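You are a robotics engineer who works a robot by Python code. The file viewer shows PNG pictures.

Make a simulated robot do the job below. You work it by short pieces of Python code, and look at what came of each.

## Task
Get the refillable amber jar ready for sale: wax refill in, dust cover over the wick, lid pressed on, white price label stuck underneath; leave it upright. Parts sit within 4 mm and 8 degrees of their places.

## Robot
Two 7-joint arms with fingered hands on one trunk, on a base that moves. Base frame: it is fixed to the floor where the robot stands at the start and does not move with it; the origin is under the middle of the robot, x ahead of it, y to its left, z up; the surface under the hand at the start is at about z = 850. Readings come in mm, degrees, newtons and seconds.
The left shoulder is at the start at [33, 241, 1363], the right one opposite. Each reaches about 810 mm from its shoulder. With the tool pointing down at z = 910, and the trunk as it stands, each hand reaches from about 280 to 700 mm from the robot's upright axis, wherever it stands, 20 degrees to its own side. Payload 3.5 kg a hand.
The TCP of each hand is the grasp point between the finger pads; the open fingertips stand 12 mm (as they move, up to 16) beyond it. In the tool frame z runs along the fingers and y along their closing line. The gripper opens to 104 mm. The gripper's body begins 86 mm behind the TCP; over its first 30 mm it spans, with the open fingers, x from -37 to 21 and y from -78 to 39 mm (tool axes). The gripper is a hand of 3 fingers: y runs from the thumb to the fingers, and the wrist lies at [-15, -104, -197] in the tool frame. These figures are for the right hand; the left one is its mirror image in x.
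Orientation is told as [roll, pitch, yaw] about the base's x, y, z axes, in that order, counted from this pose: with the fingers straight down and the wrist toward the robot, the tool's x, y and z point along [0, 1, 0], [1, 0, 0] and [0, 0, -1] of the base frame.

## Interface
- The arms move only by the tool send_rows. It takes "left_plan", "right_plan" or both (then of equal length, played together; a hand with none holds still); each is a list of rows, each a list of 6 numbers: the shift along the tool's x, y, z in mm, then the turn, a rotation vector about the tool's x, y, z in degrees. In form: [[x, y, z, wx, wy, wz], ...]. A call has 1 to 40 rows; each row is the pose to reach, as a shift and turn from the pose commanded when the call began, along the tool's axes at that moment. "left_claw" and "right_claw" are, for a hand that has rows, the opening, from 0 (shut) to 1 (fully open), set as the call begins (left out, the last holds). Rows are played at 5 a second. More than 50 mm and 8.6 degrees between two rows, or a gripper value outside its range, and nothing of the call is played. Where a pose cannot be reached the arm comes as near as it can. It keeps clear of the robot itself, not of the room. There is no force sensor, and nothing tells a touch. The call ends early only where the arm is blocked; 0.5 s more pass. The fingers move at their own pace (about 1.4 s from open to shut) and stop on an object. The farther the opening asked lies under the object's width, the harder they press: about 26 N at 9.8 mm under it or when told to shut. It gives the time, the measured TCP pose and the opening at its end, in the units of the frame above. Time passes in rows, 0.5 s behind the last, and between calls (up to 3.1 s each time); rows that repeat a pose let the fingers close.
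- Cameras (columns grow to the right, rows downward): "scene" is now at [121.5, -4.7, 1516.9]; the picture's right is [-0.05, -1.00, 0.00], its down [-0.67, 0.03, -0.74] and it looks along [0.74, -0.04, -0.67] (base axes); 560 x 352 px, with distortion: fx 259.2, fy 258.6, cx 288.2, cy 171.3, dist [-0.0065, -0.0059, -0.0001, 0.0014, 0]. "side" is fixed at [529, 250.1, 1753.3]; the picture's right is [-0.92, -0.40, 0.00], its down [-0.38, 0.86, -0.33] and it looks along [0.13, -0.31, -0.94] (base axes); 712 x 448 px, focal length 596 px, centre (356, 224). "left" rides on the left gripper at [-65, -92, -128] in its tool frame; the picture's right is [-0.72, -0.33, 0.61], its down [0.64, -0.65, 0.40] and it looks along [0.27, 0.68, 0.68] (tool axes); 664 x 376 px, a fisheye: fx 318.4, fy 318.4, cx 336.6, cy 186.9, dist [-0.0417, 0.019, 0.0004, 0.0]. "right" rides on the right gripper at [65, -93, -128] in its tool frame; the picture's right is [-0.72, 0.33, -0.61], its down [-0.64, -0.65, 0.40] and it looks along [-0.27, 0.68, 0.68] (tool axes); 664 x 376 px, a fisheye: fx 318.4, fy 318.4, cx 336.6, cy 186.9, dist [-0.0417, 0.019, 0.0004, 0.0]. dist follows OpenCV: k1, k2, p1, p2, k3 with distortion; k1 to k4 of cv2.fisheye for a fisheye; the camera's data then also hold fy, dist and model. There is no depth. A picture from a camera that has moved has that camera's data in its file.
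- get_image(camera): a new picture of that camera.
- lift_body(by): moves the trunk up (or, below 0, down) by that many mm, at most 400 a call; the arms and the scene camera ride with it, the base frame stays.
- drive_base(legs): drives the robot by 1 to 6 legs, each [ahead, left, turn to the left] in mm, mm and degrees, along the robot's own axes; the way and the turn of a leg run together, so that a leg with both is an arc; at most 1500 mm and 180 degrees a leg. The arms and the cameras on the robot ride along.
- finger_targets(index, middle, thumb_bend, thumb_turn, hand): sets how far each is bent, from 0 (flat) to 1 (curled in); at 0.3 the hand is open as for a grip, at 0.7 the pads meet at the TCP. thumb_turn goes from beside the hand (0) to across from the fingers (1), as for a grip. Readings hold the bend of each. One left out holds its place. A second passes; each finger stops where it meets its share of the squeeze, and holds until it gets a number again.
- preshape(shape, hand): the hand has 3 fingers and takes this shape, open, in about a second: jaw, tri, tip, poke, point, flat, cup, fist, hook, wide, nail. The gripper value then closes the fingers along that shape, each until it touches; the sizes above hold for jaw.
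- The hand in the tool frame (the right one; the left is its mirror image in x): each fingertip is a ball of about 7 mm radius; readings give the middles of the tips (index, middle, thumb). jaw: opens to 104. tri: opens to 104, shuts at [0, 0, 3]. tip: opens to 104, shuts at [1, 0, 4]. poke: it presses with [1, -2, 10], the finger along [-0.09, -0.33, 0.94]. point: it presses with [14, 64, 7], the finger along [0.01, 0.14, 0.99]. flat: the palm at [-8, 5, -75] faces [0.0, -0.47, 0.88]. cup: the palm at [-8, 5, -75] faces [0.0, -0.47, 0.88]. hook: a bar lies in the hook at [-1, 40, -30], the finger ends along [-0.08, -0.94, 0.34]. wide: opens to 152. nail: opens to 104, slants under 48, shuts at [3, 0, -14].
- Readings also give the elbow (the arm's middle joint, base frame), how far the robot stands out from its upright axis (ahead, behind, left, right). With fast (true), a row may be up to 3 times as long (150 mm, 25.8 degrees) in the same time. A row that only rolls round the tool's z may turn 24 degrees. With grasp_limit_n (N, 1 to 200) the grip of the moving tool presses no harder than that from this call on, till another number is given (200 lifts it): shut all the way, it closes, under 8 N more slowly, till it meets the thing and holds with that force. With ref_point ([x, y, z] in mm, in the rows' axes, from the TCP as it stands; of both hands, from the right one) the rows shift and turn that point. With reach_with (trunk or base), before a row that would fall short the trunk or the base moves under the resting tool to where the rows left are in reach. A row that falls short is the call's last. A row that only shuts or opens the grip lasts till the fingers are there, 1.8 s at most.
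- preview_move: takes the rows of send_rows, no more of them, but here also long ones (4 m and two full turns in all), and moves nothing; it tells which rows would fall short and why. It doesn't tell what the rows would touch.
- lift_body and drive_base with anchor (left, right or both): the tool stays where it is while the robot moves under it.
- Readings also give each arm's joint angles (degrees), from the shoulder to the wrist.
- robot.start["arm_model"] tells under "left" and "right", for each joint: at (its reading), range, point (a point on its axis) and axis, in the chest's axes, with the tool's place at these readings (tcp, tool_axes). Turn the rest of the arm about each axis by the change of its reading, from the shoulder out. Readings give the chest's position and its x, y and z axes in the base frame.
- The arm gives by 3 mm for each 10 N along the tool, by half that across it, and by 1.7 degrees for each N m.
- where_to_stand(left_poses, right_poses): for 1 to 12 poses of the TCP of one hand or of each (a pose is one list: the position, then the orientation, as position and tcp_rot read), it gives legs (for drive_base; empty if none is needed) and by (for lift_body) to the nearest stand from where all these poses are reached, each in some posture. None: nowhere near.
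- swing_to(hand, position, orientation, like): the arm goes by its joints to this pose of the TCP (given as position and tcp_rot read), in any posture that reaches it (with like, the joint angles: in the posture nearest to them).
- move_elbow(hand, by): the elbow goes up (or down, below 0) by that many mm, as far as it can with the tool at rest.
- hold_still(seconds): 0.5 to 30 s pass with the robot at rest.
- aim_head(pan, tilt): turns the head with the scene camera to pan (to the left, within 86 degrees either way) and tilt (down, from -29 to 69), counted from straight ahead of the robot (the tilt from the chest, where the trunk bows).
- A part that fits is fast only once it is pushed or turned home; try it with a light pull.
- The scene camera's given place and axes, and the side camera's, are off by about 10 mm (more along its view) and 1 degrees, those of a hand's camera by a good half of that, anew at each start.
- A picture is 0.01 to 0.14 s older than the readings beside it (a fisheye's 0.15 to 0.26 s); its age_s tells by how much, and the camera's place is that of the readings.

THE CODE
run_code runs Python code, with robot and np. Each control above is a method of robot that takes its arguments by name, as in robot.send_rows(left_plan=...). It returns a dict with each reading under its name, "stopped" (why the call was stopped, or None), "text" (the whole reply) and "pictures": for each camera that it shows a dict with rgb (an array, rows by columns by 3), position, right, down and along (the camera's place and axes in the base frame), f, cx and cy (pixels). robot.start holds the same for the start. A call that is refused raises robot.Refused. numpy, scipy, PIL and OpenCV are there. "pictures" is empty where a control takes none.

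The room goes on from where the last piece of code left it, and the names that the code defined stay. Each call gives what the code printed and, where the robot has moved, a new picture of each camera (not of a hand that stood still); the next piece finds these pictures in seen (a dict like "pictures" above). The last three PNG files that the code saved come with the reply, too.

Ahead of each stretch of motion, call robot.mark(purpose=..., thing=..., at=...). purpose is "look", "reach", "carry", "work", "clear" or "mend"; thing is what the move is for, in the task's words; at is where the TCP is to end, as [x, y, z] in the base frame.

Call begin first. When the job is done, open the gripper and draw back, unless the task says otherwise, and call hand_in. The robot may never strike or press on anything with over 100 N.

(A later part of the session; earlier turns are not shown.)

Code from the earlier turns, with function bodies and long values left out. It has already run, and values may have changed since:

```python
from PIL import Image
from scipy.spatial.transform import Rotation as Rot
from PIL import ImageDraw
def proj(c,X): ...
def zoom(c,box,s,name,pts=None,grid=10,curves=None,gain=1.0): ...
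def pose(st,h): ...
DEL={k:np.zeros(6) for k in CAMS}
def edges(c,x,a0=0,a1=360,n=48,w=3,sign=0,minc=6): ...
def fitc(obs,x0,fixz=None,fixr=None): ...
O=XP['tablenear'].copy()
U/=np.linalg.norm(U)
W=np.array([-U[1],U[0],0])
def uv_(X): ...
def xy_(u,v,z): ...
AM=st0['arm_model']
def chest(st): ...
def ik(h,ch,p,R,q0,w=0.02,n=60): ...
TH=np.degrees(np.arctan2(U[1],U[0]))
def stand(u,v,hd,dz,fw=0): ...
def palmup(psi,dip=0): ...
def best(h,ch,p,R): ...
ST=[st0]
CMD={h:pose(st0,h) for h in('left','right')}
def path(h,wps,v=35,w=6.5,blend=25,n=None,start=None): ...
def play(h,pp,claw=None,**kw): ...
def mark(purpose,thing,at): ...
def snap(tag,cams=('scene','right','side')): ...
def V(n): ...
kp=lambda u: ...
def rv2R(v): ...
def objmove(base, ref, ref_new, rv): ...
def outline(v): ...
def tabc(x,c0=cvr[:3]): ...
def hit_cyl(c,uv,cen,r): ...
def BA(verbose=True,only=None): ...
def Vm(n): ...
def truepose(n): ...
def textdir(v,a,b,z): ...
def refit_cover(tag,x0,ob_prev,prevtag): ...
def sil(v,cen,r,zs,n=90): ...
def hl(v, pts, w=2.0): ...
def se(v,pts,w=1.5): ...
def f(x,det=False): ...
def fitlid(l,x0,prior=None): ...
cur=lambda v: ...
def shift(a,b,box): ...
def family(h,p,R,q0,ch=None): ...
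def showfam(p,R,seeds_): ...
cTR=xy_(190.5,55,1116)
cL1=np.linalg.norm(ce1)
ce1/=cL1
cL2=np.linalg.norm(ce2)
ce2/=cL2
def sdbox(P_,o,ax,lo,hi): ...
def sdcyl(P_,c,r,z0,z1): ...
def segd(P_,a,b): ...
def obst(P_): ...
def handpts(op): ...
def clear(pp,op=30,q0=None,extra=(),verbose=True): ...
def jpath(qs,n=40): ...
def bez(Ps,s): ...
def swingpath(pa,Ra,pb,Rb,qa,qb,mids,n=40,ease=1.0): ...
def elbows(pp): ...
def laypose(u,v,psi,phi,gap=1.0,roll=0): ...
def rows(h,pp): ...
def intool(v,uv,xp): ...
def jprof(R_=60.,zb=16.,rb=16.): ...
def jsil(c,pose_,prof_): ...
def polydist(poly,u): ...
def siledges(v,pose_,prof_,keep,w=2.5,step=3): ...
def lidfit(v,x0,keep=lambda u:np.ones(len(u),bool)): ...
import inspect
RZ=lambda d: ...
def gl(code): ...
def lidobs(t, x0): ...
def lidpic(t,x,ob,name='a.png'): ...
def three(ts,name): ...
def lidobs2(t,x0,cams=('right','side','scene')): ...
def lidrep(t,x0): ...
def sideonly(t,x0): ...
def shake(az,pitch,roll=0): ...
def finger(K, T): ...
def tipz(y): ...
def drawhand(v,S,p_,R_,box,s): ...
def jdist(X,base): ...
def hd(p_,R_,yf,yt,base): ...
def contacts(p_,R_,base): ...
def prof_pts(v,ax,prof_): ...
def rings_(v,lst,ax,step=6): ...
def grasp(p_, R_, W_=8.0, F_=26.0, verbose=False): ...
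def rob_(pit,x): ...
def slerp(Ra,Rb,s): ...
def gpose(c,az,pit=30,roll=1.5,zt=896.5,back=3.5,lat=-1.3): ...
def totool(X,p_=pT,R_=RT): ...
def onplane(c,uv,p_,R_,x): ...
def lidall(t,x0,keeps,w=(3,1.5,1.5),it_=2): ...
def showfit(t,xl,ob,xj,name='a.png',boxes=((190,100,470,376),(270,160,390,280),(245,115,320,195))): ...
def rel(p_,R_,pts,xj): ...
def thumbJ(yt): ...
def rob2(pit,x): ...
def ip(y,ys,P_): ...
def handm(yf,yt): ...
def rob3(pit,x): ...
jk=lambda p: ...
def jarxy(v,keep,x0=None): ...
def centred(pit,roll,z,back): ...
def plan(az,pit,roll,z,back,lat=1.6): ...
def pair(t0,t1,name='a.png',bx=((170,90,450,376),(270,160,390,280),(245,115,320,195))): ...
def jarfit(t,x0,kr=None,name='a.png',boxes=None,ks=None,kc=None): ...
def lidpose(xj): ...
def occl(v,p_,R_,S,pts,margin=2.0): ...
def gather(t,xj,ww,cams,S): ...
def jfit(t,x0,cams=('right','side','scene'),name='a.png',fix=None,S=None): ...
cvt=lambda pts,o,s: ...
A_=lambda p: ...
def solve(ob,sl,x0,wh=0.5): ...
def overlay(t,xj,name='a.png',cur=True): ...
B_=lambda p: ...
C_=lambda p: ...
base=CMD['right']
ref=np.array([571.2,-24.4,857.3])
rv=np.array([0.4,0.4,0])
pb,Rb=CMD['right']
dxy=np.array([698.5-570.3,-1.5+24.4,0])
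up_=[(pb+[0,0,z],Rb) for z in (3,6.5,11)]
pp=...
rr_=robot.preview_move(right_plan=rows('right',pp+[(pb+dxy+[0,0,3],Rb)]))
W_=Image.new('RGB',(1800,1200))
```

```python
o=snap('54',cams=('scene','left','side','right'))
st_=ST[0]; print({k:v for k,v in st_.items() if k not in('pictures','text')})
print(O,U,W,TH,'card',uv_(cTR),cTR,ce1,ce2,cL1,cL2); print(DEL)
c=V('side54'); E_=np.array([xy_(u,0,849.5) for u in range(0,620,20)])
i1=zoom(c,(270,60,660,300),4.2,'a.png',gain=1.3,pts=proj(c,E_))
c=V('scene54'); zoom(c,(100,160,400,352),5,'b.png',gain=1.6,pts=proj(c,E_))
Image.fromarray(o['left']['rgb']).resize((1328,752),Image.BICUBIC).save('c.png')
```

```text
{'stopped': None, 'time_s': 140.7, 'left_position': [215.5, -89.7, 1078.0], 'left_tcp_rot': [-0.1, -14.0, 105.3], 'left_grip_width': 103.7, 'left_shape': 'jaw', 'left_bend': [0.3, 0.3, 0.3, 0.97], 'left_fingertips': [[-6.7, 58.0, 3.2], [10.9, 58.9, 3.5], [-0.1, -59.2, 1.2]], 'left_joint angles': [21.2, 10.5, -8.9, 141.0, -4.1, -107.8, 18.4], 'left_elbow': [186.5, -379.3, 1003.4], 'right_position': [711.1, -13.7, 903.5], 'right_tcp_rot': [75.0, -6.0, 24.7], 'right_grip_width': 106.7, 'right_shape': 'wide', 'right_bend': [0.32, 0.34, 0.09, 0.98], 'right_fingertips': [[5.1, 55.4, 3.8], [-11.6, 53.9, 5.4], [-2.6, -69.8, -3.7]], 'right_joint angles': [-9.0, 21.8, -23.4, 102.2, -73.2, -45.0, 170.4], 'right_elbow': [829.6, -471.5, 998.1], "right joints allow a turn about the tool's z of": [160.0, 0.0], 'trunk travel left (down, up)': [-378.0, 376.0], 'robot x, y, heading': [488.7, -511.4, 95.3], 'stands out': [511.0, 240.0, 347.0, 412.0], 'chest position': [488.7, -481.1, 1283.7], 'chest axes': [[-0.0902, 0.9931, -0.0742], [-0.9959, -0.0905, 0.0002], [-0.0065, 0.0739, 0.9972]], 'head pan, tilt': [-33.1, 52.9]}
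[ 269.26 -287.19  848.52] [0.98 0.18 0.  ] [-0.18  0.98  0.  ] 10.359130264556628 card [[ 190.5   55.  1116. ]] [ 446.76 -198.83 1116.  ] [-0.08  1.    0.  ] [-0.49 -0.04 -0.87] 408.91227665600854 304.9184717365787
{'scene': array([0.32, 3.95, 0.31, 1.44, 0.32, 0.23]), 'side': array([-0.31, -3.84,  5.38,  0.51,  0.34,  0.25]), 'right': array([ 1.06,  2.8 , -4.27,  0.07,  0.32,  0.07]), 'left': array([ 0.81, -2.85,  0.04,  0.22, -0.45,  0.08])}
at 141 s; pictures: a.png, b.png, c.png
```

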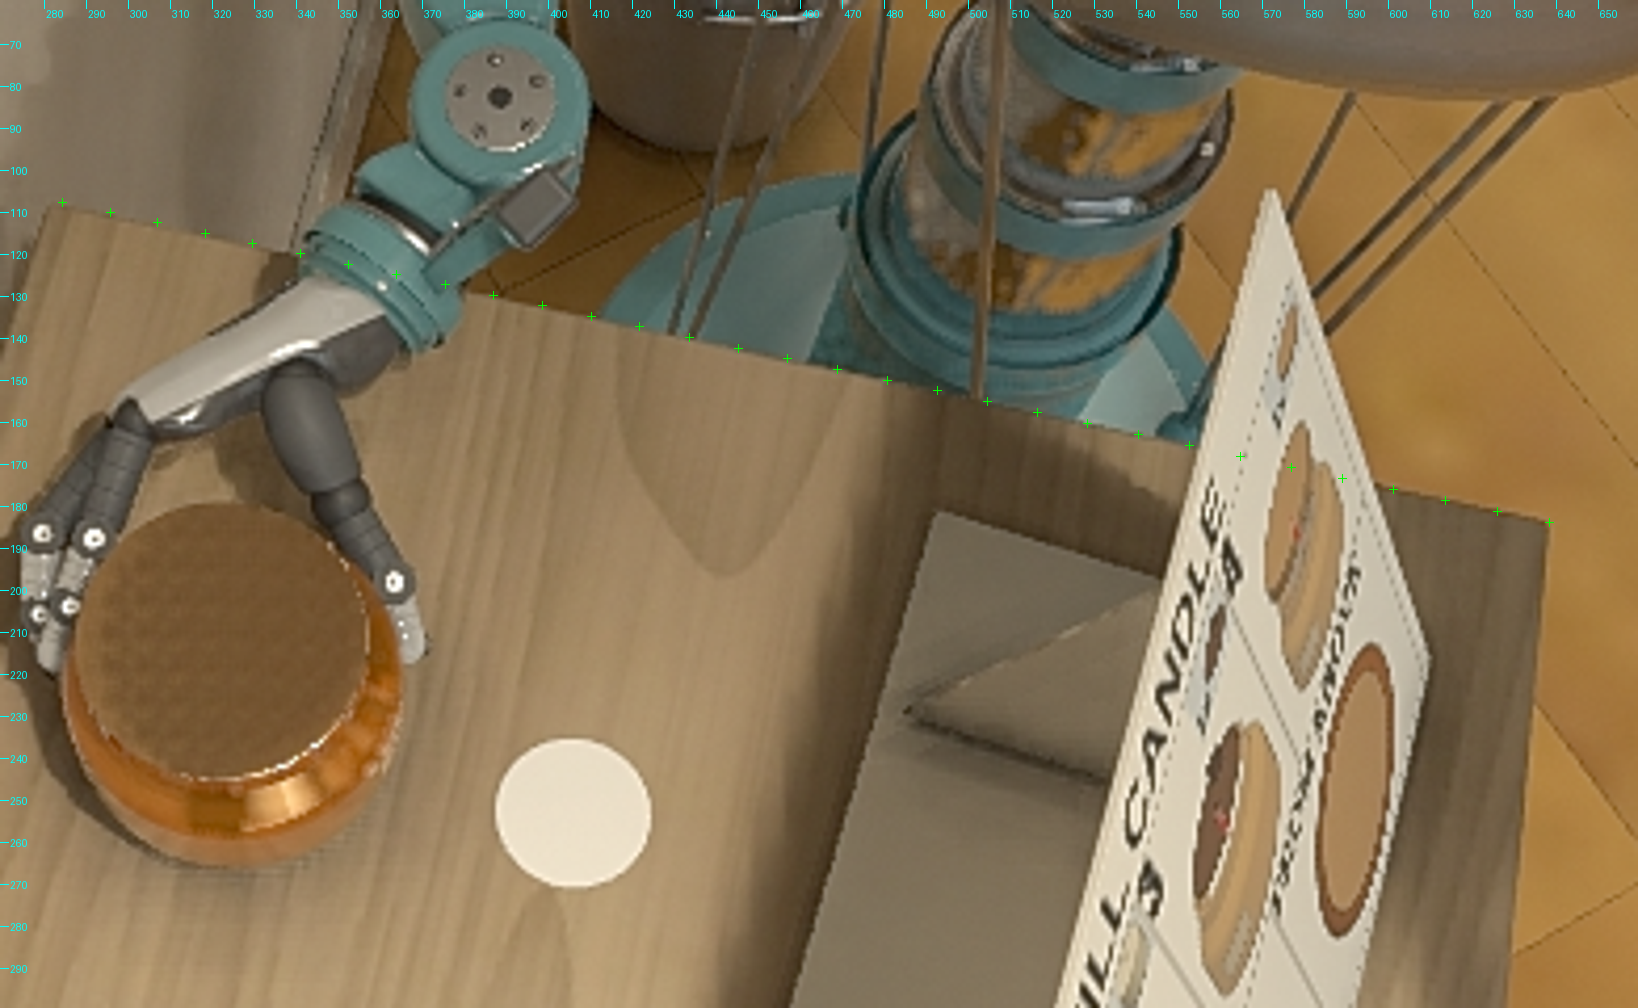

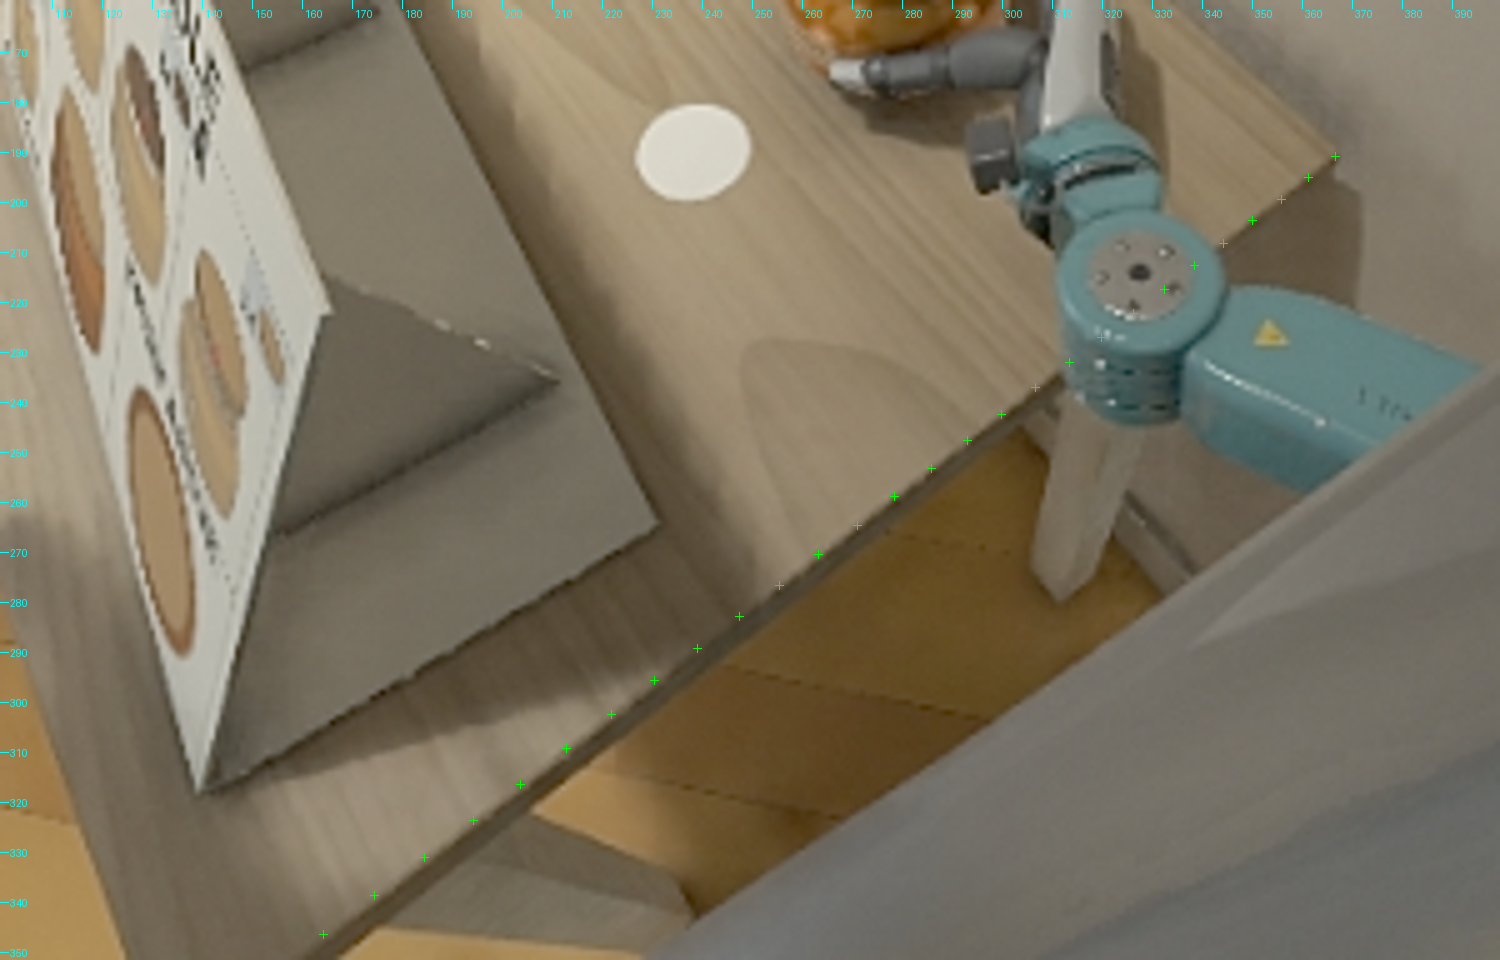

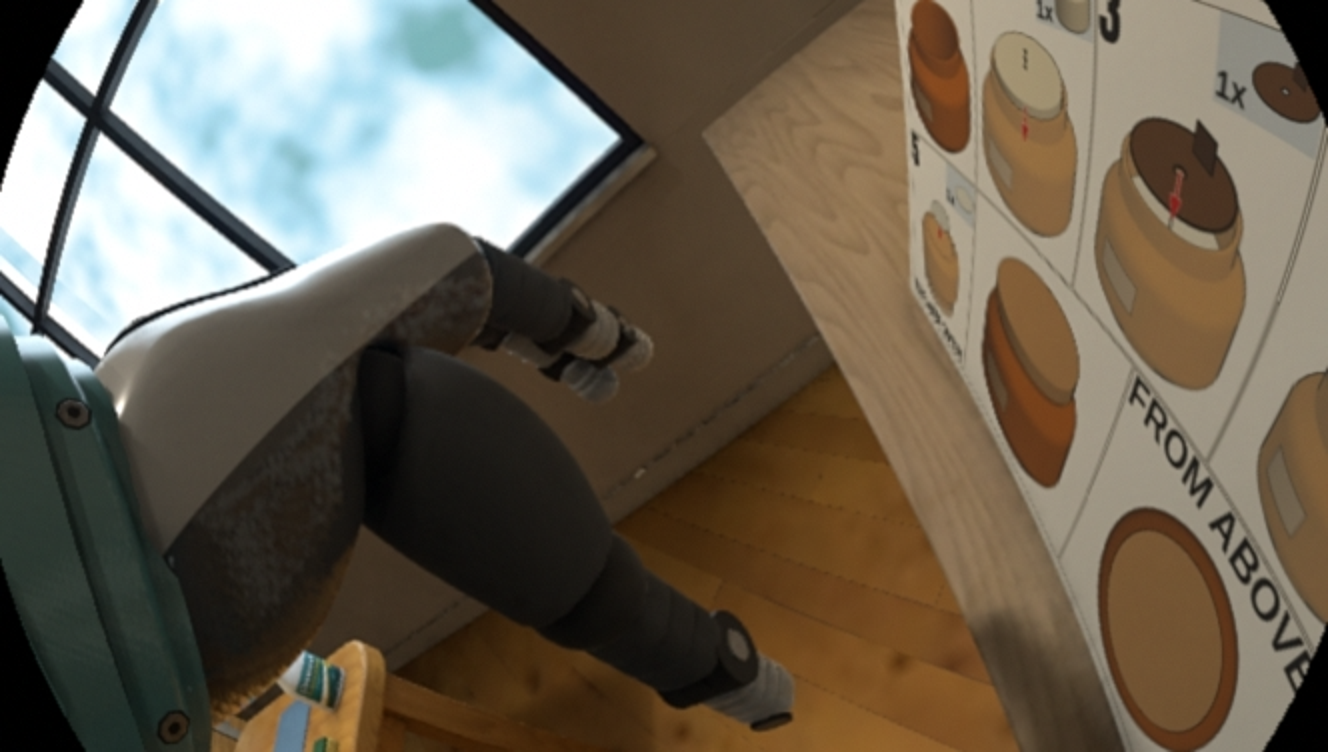

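```python
def fl(v):
    c=V(v); im=zoom(c,(0,0,c['rgb'].shape[1],c['rgb'].shape[0]),1.4,None,grid=0,gain=1.4); d=ImageDraw.Draw(im)
    for x_ in range(200,1001,100):
        for y_ in range(-1200,-299,100):
            X=np.array([x_,y_,0.]); 
            if (X-c['position'])@c['along']<100: continue
            u,v_=proj(c,X)[0]
            if 0<u<c['rgb'].shape[1] and 0<v_<c['rgb'].shape[0]:
                u=(u+.5)*1.4; v_=(v_+.5)*1.4; d.ellipse([u-1.5,v_-1.5,u+1.5,v_+1.5],fill=(0,255,0))
                if x_%200==0 and y_%200==0: d.text((u+2,v_),'%d,%d'%(x_/100,y_/100),fill=(0,255,255))
    return im
W_=Image.new('RGB',(1900,1160))
for i,v in enumerate(['scene1','right1','left1','side1']): W_.paste(fl(v),((i%2)*900,(i//2)*530))
W_.save('a.png')
```

```text
at 141 s; pictures: a.png
```

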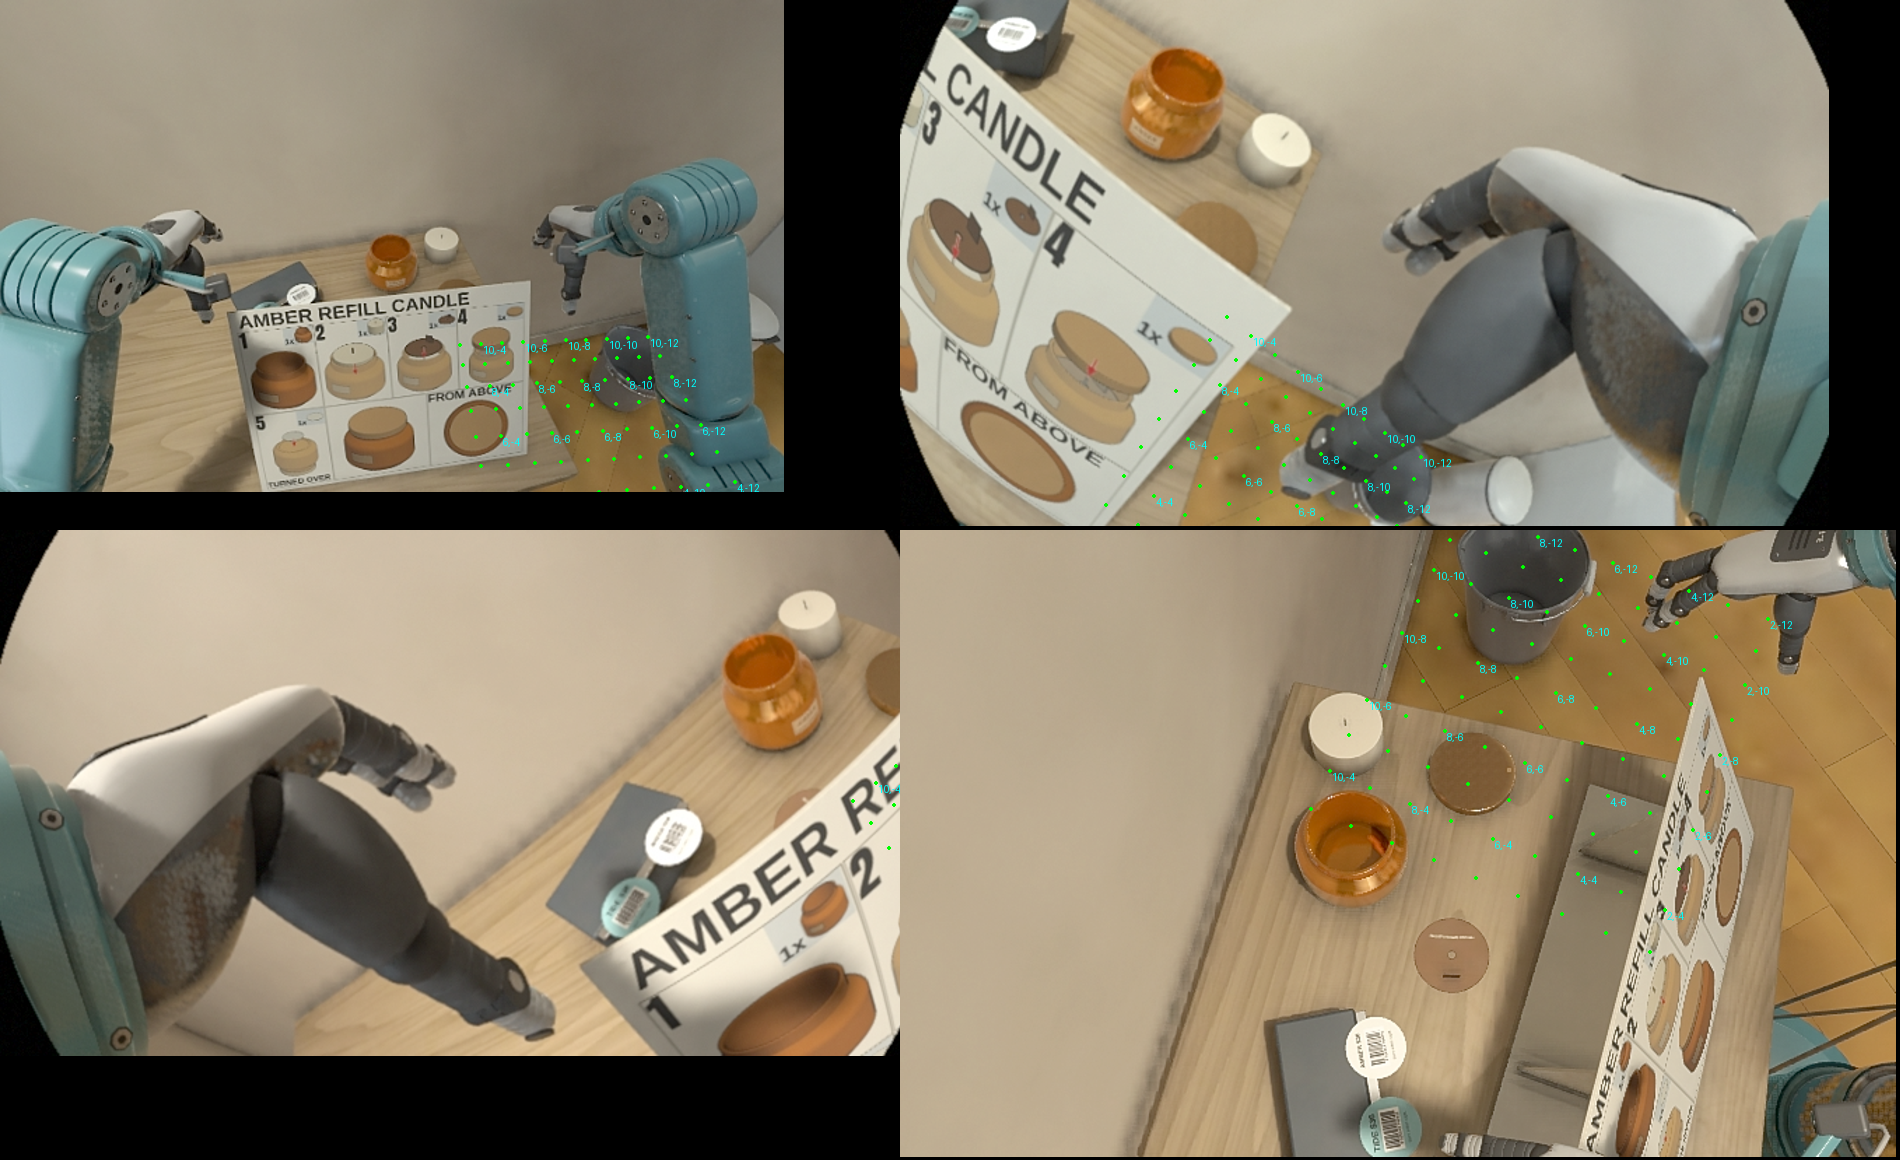

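```python
X53=jfit(53,[697.5,-1.5,859.5,-0.5,-0.5],name=None)
print(CMD['left'],pose(ST[0],'left')); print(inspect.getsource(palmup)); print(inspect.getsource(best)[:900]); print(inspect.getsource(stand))
ch=chest(ST[0]); q,e,J=ik('left',ch,*pose(ST[0],'left'),ST[0]['left_joint angles']); print(J.round(0),np.linalg.norm(J[3]-J[1]),np.linalg.norm(J[5]-J[3]))
print(AM['left']['range'])
baseR=CMD['right']; refJ=X53[:3].copy()
def pv(r_=None,l_=None):
    a={}
    if r_: a['right_plan']=rows('right',r_)
    if l_: a['left_plan']=rows('left',l_)
    return robot.preview_move(**a)['text']
for u_ in [320,370,420]:
  for yaw in [0,15,30,45,60]:
    e_=xy_(u_,6,850); mid=xy_(343,204,850)
    pp=[objmove(baseR,refJ,mid,[0,0,0]),objmove(baseR,refJ,(mid+e_)/2,[0,0,yaw/2]),objmove(baseR,refJ,e_,[0,0,yaw])]
    p2=path('right',pp,v=30,w=7)
    w1,q1=clear(p2,120,verbose=False)
    print(u_,yaw,{k:v[0] for k,v in w1.items() if k in('wall','card','table')},q1.round(0),pv(pp).split('\n')[0][:190])
```

```text
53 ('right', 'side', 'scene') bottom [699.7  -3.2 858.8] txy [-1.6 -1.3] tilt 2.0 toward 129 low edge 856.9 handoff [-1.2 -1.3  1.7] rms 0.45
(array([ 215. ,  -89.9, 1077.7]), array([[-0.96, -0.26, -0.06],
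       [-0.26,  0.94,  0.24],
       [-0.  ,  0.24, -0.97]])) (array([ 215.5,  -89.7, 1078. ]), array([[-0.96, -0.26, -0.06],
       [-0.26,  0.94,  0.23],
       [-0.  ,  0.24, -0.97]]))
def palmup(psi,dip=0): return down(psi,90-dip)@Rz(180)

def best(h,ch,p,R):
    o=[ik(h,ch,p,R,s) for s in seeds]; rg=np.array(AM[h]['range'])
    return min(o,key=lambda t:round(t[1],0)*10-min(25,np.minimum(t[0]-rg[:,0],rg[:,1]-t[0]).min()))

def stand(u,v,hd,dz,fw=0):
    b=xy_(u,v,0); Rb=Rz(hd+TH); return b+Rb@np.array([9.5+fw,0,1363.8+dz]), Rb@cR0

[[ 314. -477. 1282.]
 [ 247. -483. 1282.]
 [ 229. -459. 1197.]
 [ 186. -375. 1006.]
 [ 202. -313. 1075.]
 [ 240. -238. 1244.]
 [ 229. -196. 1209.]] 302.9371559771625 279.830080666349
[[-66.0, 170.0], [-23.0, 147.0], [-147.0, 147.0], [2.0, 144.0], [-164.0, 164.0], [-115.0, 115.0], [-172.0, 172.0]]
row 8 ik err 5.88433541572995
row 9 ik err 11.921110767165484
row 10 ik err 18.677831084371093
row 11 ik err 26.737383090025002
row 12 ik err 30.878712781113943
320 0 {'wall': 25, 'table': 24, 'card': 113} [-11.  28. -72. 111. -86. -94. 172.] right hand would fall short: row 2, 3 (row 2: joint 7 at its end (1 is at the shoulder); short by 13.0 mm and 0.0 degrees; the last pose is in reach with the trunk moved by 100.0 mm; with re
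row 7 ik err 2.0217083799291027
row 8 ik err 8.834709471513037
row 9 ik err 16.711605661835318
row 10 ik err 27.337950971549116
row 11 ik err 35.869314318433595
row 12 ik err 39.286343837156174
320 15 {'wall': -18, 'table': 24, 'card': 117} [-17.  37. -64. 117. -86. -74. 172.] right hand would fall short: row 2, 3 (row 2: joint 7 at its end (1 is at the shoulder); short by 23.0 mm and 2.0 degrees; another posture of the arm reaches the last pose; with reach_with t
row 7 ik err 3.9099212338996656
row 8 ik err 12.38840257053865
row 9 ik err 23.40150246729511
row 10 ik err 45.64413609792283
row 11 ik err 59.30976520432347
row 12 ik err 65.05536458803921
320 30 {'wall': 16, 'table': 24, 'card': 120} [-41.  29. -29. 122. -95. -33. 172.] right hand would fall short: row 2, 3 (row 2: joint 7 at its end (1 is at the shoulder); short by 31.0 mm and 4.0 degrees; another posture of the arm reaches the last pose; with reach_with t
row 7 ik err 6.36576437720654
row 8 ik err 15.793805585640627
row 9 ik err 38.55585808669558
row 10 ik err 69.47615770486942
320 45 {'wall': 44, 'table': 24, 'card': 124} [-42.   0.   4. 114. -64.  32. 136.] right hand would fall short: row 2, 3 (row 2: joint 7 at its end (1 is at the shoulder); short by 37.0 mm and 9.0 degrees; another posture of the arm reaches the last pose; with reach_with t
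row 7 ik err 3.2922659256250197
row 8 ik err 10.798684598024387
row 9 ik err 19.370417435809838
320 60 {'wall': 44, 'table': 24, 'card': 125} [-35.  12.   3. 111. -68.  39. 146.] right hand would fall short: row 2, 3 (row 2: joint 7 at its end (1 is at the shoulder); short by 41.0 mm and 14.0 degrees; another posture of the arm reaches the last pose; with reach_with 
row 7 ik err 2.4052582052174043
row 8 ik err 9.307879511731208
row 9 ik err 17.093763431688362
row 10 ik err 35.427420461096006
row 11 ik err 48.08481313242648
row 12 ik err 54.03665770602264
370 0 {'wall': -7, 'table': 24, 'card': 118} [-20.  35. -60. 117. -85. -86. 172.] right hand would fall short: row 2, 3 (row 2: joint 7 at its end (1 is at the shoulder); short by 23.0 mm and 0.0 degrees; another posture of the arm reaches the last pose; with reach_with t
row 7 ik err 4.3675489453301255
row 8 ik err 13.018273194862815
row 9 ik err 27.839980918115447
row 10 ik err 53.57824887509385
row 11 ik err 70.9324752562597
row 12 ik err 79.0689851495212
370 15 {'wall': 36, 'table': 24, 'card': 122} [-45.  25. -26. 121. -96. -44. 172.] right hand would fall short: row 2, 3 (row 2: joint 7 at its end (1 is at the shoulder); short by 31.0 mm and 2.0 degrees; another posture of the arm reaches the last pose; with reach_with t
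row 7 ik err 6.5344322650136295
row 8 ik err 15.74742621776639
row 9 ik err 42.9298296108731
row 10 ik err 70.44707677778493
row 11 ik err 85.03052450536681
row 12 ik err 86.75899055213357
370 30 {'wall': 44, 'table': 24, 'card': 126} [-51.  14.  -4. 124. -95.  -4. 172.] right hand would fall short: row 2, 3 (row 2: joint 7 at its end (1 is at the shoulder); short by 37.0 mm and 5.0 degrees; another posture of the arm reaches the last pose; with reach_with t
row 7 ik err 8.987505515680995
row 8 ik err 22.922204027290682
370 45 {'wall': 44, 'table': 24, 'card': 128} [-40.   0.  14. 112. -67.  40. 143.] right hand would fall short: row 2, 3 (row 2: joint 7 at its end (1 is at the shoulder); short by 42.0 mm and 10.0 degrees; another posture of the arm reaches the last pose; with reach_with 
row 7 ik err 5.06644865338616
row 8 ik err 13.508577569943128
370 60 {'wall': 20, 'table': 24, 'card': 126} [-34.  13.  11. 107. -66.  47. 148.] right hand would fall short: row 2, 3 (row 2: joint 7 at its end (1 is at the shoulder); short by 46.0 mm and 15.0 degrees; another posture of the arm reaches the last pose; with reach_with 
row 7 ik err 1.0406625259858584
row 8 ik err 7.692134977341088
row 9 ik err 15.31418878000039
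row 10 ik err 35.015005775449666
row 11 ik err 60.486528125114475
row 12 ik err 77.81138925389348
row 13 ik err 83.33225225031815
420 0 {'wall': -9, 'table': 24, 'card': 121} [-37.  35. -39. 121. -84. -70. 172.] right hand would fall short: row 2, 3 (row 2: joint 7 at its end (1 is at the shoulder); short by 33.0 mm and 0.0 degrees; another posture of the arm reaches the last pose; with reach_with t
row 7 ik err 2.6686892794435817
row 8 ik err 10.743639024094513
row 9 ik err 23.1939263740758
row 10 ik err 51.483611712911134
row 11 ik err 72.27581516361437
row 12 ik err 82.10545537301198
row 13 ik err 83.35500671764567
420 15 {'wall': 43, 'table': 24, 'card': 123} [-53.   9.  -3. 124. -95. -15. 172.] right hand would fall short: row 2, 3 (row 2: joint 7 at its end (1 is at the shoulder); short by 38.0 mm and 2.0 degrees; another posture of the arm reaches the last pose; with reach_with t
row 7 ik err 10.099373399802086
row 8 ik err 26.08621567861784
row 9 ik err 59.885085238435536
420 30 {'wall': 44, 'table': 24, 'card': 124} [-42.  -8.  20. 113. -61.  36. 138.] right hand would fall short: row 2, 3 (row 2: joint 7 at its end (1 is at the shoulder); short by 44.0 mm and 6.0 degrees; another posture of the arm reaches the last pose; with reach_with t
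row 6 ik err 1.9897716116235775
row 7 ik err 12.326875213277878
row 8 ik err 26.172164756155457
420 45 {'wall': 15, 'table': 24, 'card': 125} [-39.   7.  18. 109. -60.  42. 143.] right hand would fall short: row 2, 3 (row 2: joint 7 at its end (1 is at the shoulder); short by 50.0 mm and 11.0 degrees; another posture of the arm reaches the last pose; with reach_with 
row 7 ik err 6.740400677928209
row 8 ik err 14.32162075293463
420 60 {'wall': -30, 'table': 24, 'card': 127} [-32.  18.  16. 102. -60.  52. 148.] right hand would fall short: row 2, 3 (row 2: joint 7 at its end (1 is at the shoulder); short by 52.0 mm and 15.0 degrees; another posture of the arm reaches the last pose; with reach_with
at 141 s; pictures: scene, side
```

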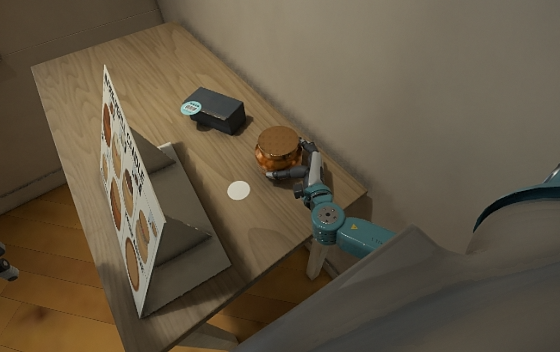

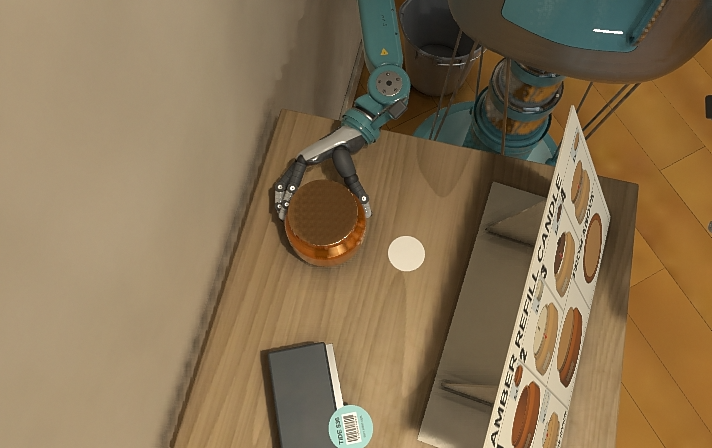

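```python
c=V('side1'); im=zoom(c,(380,0,560,130),7,'a.png',gain=1.5)
ims=zoom(V('scene0'),(405,220,485,310),10,'b.png',gain=1.6)
c=V('side54'); a=np.linspace(0,2*np.pi,90)
zoom(c,(370,0,712,200),4,'c.png',gain=1.5,curves=[proj(c,np.stack([488.7+240*np.cos(a),-511.4+240*np.sin(a),0*a+z],1)) for z in (100,)])
```

```text
at 141 s; pictures: a.png, b.png, c.png
```

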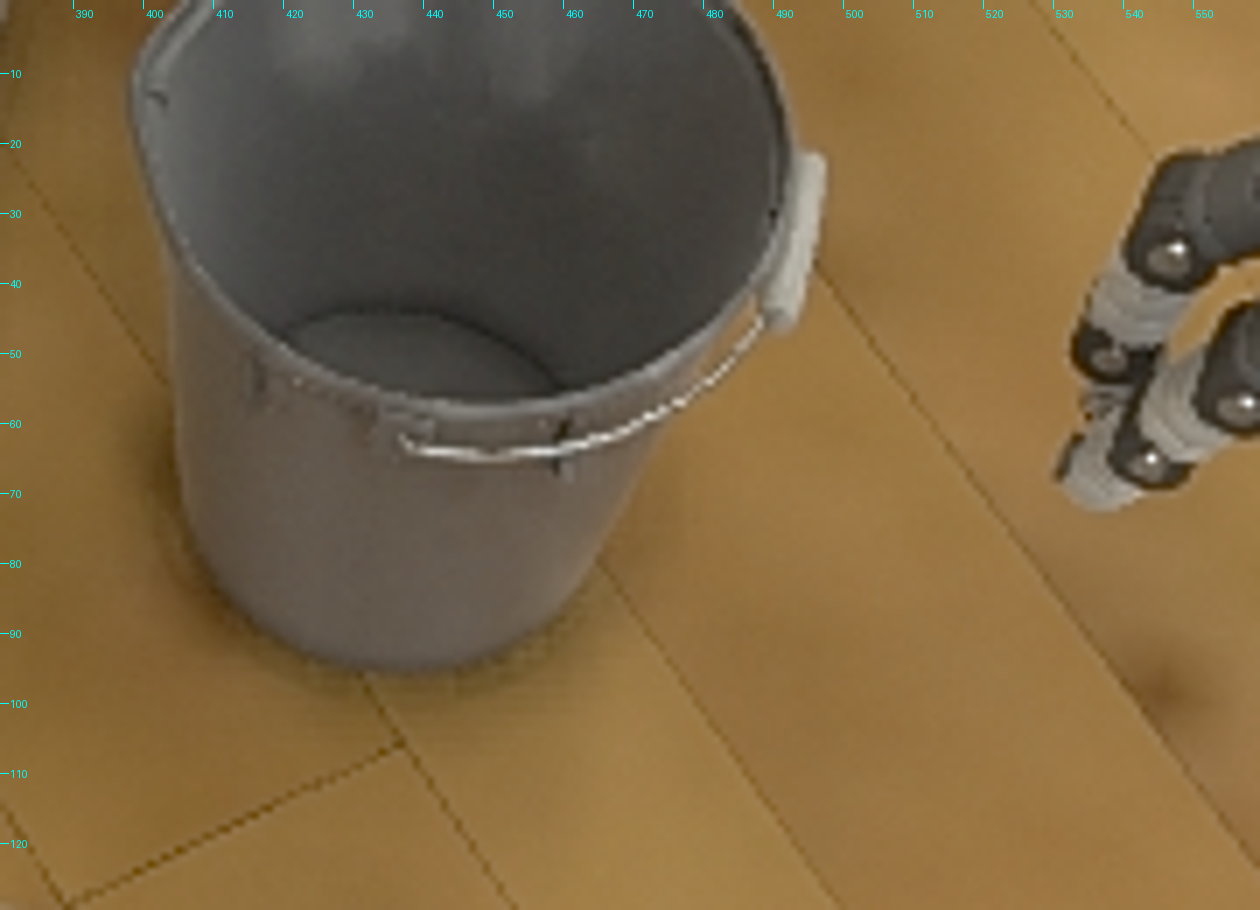

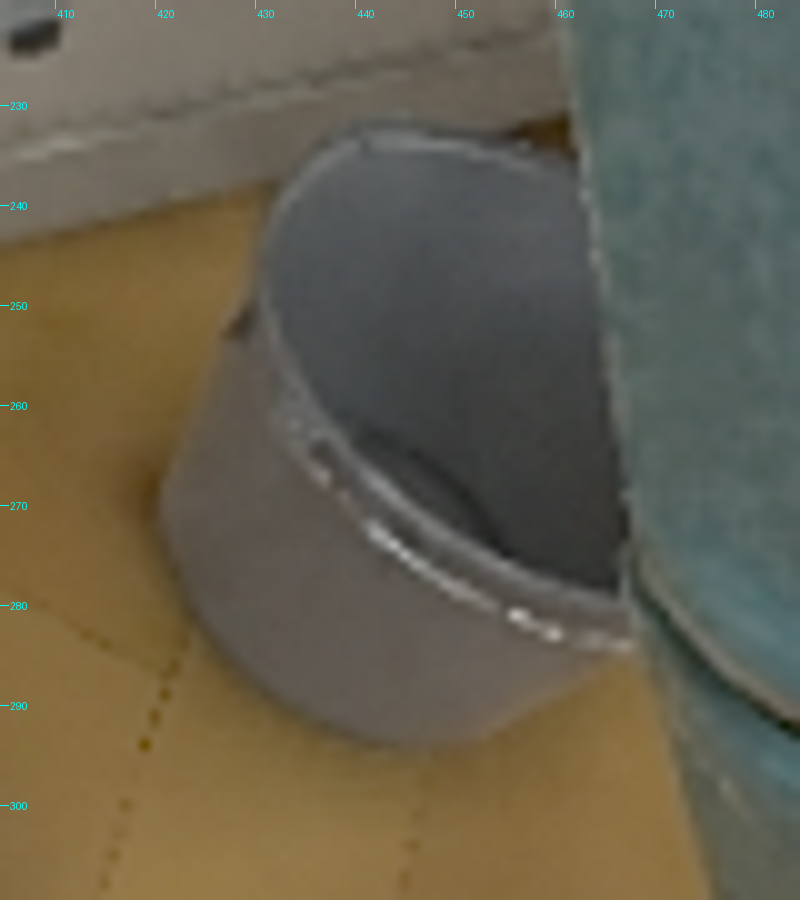

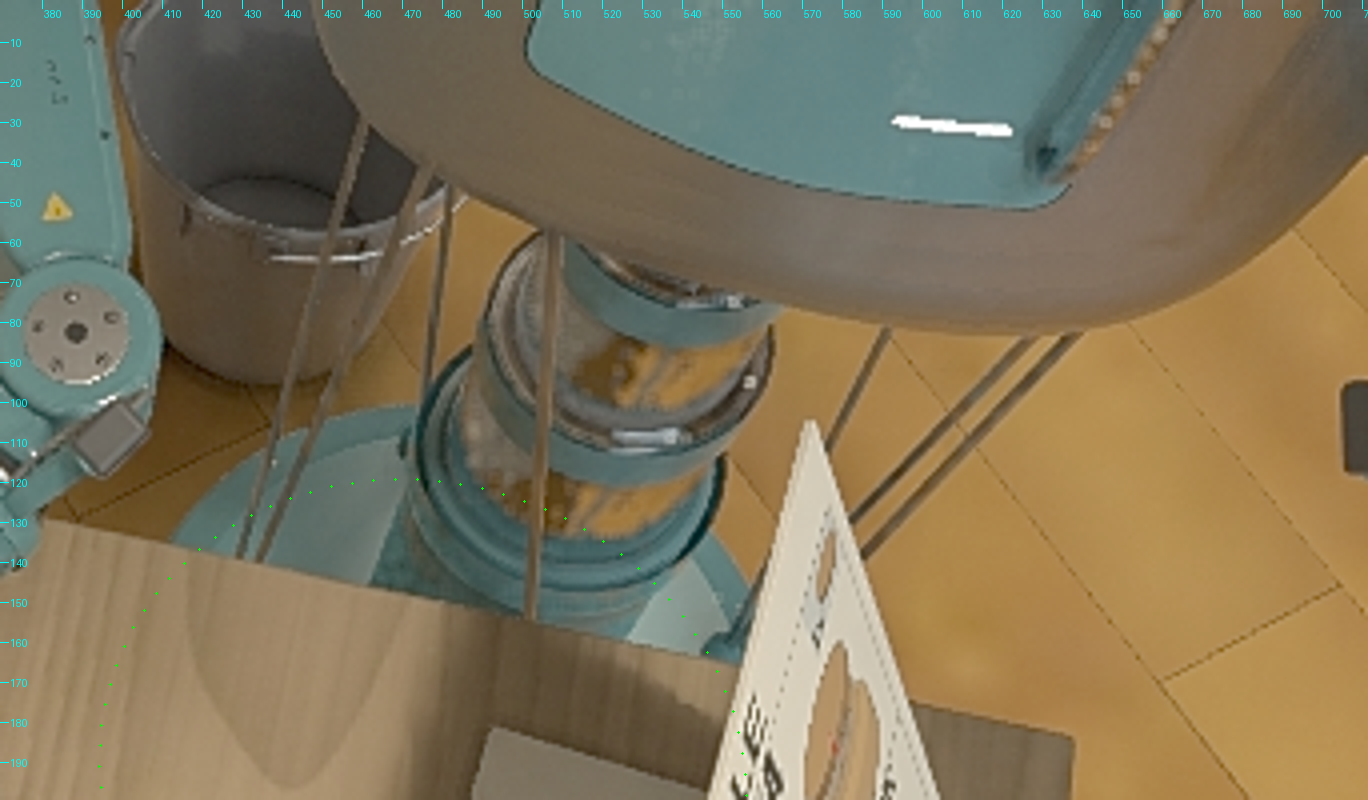

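```python
bot=[(V('side1'),cvt([(185,520),(215,595),(280,645),(360,670),(440,672),(520,645),(575,595)],(380,0),7)),(V('scene0'),cvt([(158,515),(180,605),(250,690),(330,733),(420,748)],(405,220),10))]
rim=[(V('side1'),cvt([(133,140),(175,245),(280,350),(400,402),(500,414),(620,395),(720,320),(785,215),(785,110),(745,15)],(380,0),7)),(V('scene0'),cvt([(256,280),(290,390),(380,495),(500,570),(600,600),(290,180)],(405,220),10))]
bb_,e1=fitc(bot,[780,-950,0,100],fixz=0); br_,e2=fitc(rim,[780,-950,270,130]); print(bb_,e1,br_,e2)
BK=br_[:2]; print('now clearance',np.linalg.norm(BK-[488.7,-511.4])-240-br_[3])
ch0=chest(ST[0]); B0=np.array([488.7,-511.4,0]); H0=95.3
def chat(x,y,hd,dz=0):
    Q=RZ(hd-H0); return np.array([x,y,dz])+Q@(ch0[0]-B0),Q@ch0[1]
def lpose(tip,az,eps,roll=0,tool=(11,7,4)):
    a,e=np.radians([az,eps]); z=np.array([np.cos(a)*np.cos(e),np.sin(a)*np.cos(e),np.sin(e)]); y=np.array([np.cos(a)*np.sin(e),np.sin(a)*np.sin(e),-np.cos(e)]); R_=np.stack([np.cross(y,z),y,z],1)@RZ(roll)
    return np.array(tip)-R_@np.array(tool,float),R_
rgR=np.array(AM['right']['range']); rgL=np.array(AM['left']['range'])
qR0=np.array(ST[0]['right_joint angles']); qL0=np.array(ST[0]['left_joint angles'])
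lev=-np.r_[X53[3:5],0]*0.6
def jarpose(c,yaw=0,extra=(0,0,0)): return objmove(baseR,refJ,c,(Rot.from_rotvec([0,0,yaw],degrees=True)*Rot.from_rotvec(lev+np.array(extra),degrees=True)).as_rotvec(degrees=True))
for (bx,by,hd) in [(440,-680,90),(440,-680,100),(410,-690,85),(410,-690,95),(460,-650,95),(420,-650,88)]:
    ch=chat(bx,by,hd); print('stand',bx,by,hd,'bucket',round(np.linalg.norm(BK-[bx,by])-240-br_[3]))
    for yaw in [0,12]:
        q=qR0.copy(); p0_,R0_=jarpose(xy_(343,204,850)); p1_,R1_=jarpose(xy_(300,0,850),yaw); q,e,J=ik('right',ch0,p0_,R0_,q); worst=0
        for s in np.linspace(0,1,11):
            chs=chat(488.7+(bx-488.7)*s,-511.4+(by+511.4)*s,H0+(hd-H0)*s); q,e,J=ik('right',chs,p0_+(p1_-p0_)*s,slerp(R0_,R1_,s),q); worst=max(worst,e)
        print('   R yaw',yaw,q.round(0),'err',round(worst,1),'elbow',uv_(J[3])[0].round(0),'wrist',J[5].round(0))
    for az in [45,60]:
        pl,Rl=lpose(xy_(300,-12,846),az,35); q,e,J=best('left',ch,pl,Rl); print('   L az',az,q.round(0),round(e,1),'elbow',J[3].round(0),'wrist',J[5].round(0))
```

```text
[ 764.15 -922.18    0.    103.53] 0.38053584534079876 [ 765.67 -927.86  255.83  138.5 ] 0.5670446051127978
now clearance 121.64279108633582
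stand 440 -680 90 bucket 31
   R yaw 0 [-12.   8. -33. 100. -90. -47. 172.] err 0.3 elbow [ 363. -477.  987.] wrist [ 560. -466.  917.]
   R yaw 12 [-15.  10. -24. 103. -90. -27. 172.] err 2.8 elbow [ 373. -494.  992.] wrist [ 609. -462.  920.]
   L az 45 [ 25.   2. -79.  50.  57.  37. 154.] 0.1 elbow [ 222. -517. 1002.] wrist [ 408. -410.  822.]
   L az 60 [  16.   -7.  -65.   46. -122.  -41.  -40.] 0.0 elbow [ 267. -559.  995.] wrist [ 456. -445.  822.]
stand 440 -680 100 bucket 31
   R yaw 0 [-20.   9. -25. 106. -90. -50. 172.] err 7.9 elbow [ 374. -468.  998.] wrist [ 559. -465.  924.]
   R yaw 12 [-24.   9. -15. 109. -90. -29. 172.] err 11.9 elbow [ 380. -487. 1006.] wrist [ 607. -460.  927.]
   L az 45 [ 31.  -9. -94.  35.  57.  40. 165.] 0.0 elbow [ 251. -529. 1020.] wrist [ 408. -410.  822.]
   L az 60 [ 21. -16. -76.  31.  56.  43. 150.] 0.0 elbow [ 292. -564. 1015.] wrist [ 456. -445.  822.]
stand 410 -690 85 bucket 49
   R yaw 0 [ -6.  13. -36.  98. -84. -46. 172.] err 0.1 elbow [ 353. -481.  985.] wrist [ 560. -466.  917.]
   R yaw 12 [-12.   9. -21. 100. -90. -19. 172.] err 0.5 elbow [ 334. -502.  987.] wrist [ 609. -462.  917.]
   L az 45 [ 24.  -1. -75.  47.  57.  38. 153.] 0.0 elbow [ 219. -511. 1002.] wrist [ 408. -410.  822.]
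   L az 60 [  18.  -11.  -63.   40. -119.  -45.  -40.] 0.0 elbow [ 266. -545. 1002.] wrist [ 456. -445.  822.]
stand 410 -690 95 bucket 49
   R yaw 0 [-18.   8. -21. 104. -90. -41. 172.] err 4.3 elbow [ 334. -486.  994.] wrist [ 560. -466.  921.]
   R yaw 12 [-21.   8. -12. 106. -90. -20. 172.] err 7.8 elbow [ 338. -499.  999.] wrist [ 608. -461.  924.]
   L az 45 [ 31. -13. -89.  29.  57.  42. 165.] 0.0 elbow [ 253. -525. 1025.] wrist [ 408. -410.  822.]
   L az 60 [  25.  -23.  -82.   18. -114.  -49.  -28.] 1.8 elbow [ 304. -549. 1035.] wrist [ 455. -446.  823.]
stand 460 -650 95 bucket 35
   R yaw 0 [-16.  11. -37. 104. -90. -57. 172.] err 6.8 elbow [ 404. -452.  994.] wrist [ 560. -465.  923.]
   R yaw 12 [-21.  14. -28. 108. -90. -37. 172.] err 10.4 elbow [ 416. -474. 1004.] wrist [ 607. -460.  926.]
   L az 45 [ 24.   4. -83.  55.  57.  36. 153.] 0.0 elbow [ 218. -516.  998.] wrist [ 408. -410.  822.]
   L az 60 [ 12.  -5. -68.  52.  56.  40. 139.] 0.0 elbow [ 264. -563.  988.] wrist [ 456. -445.  822.]
stand 420 -650 88 bucket 65
   R yaw 0 [-16.  11. -33. 104. -90. -46. 172.] err 4.8 elbow [ 357. -477.  994.] wrist [ 560. -466.  921.]
   R yaw 12 [-20.  12. -23. 107. -90. -25. 172.] err 8.3 elbow [ 363. -494. 1000.] wrist [ 608. -461.  924.]
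   L az 45 [ 20.   1. -75.  54.  57.  37. 148.] 0.0 elbow [ 208. -505.  993.] wrist [ 408. -410.  822.]
   L az 60 [  13.   -8.  -66.   48. -119.  -45.  -45.] 0.0 elbow [ 255. -539.  992.] wrist [ 456. -445.  822.]
at 141 s; pictures: none, as the robot has not moved
```

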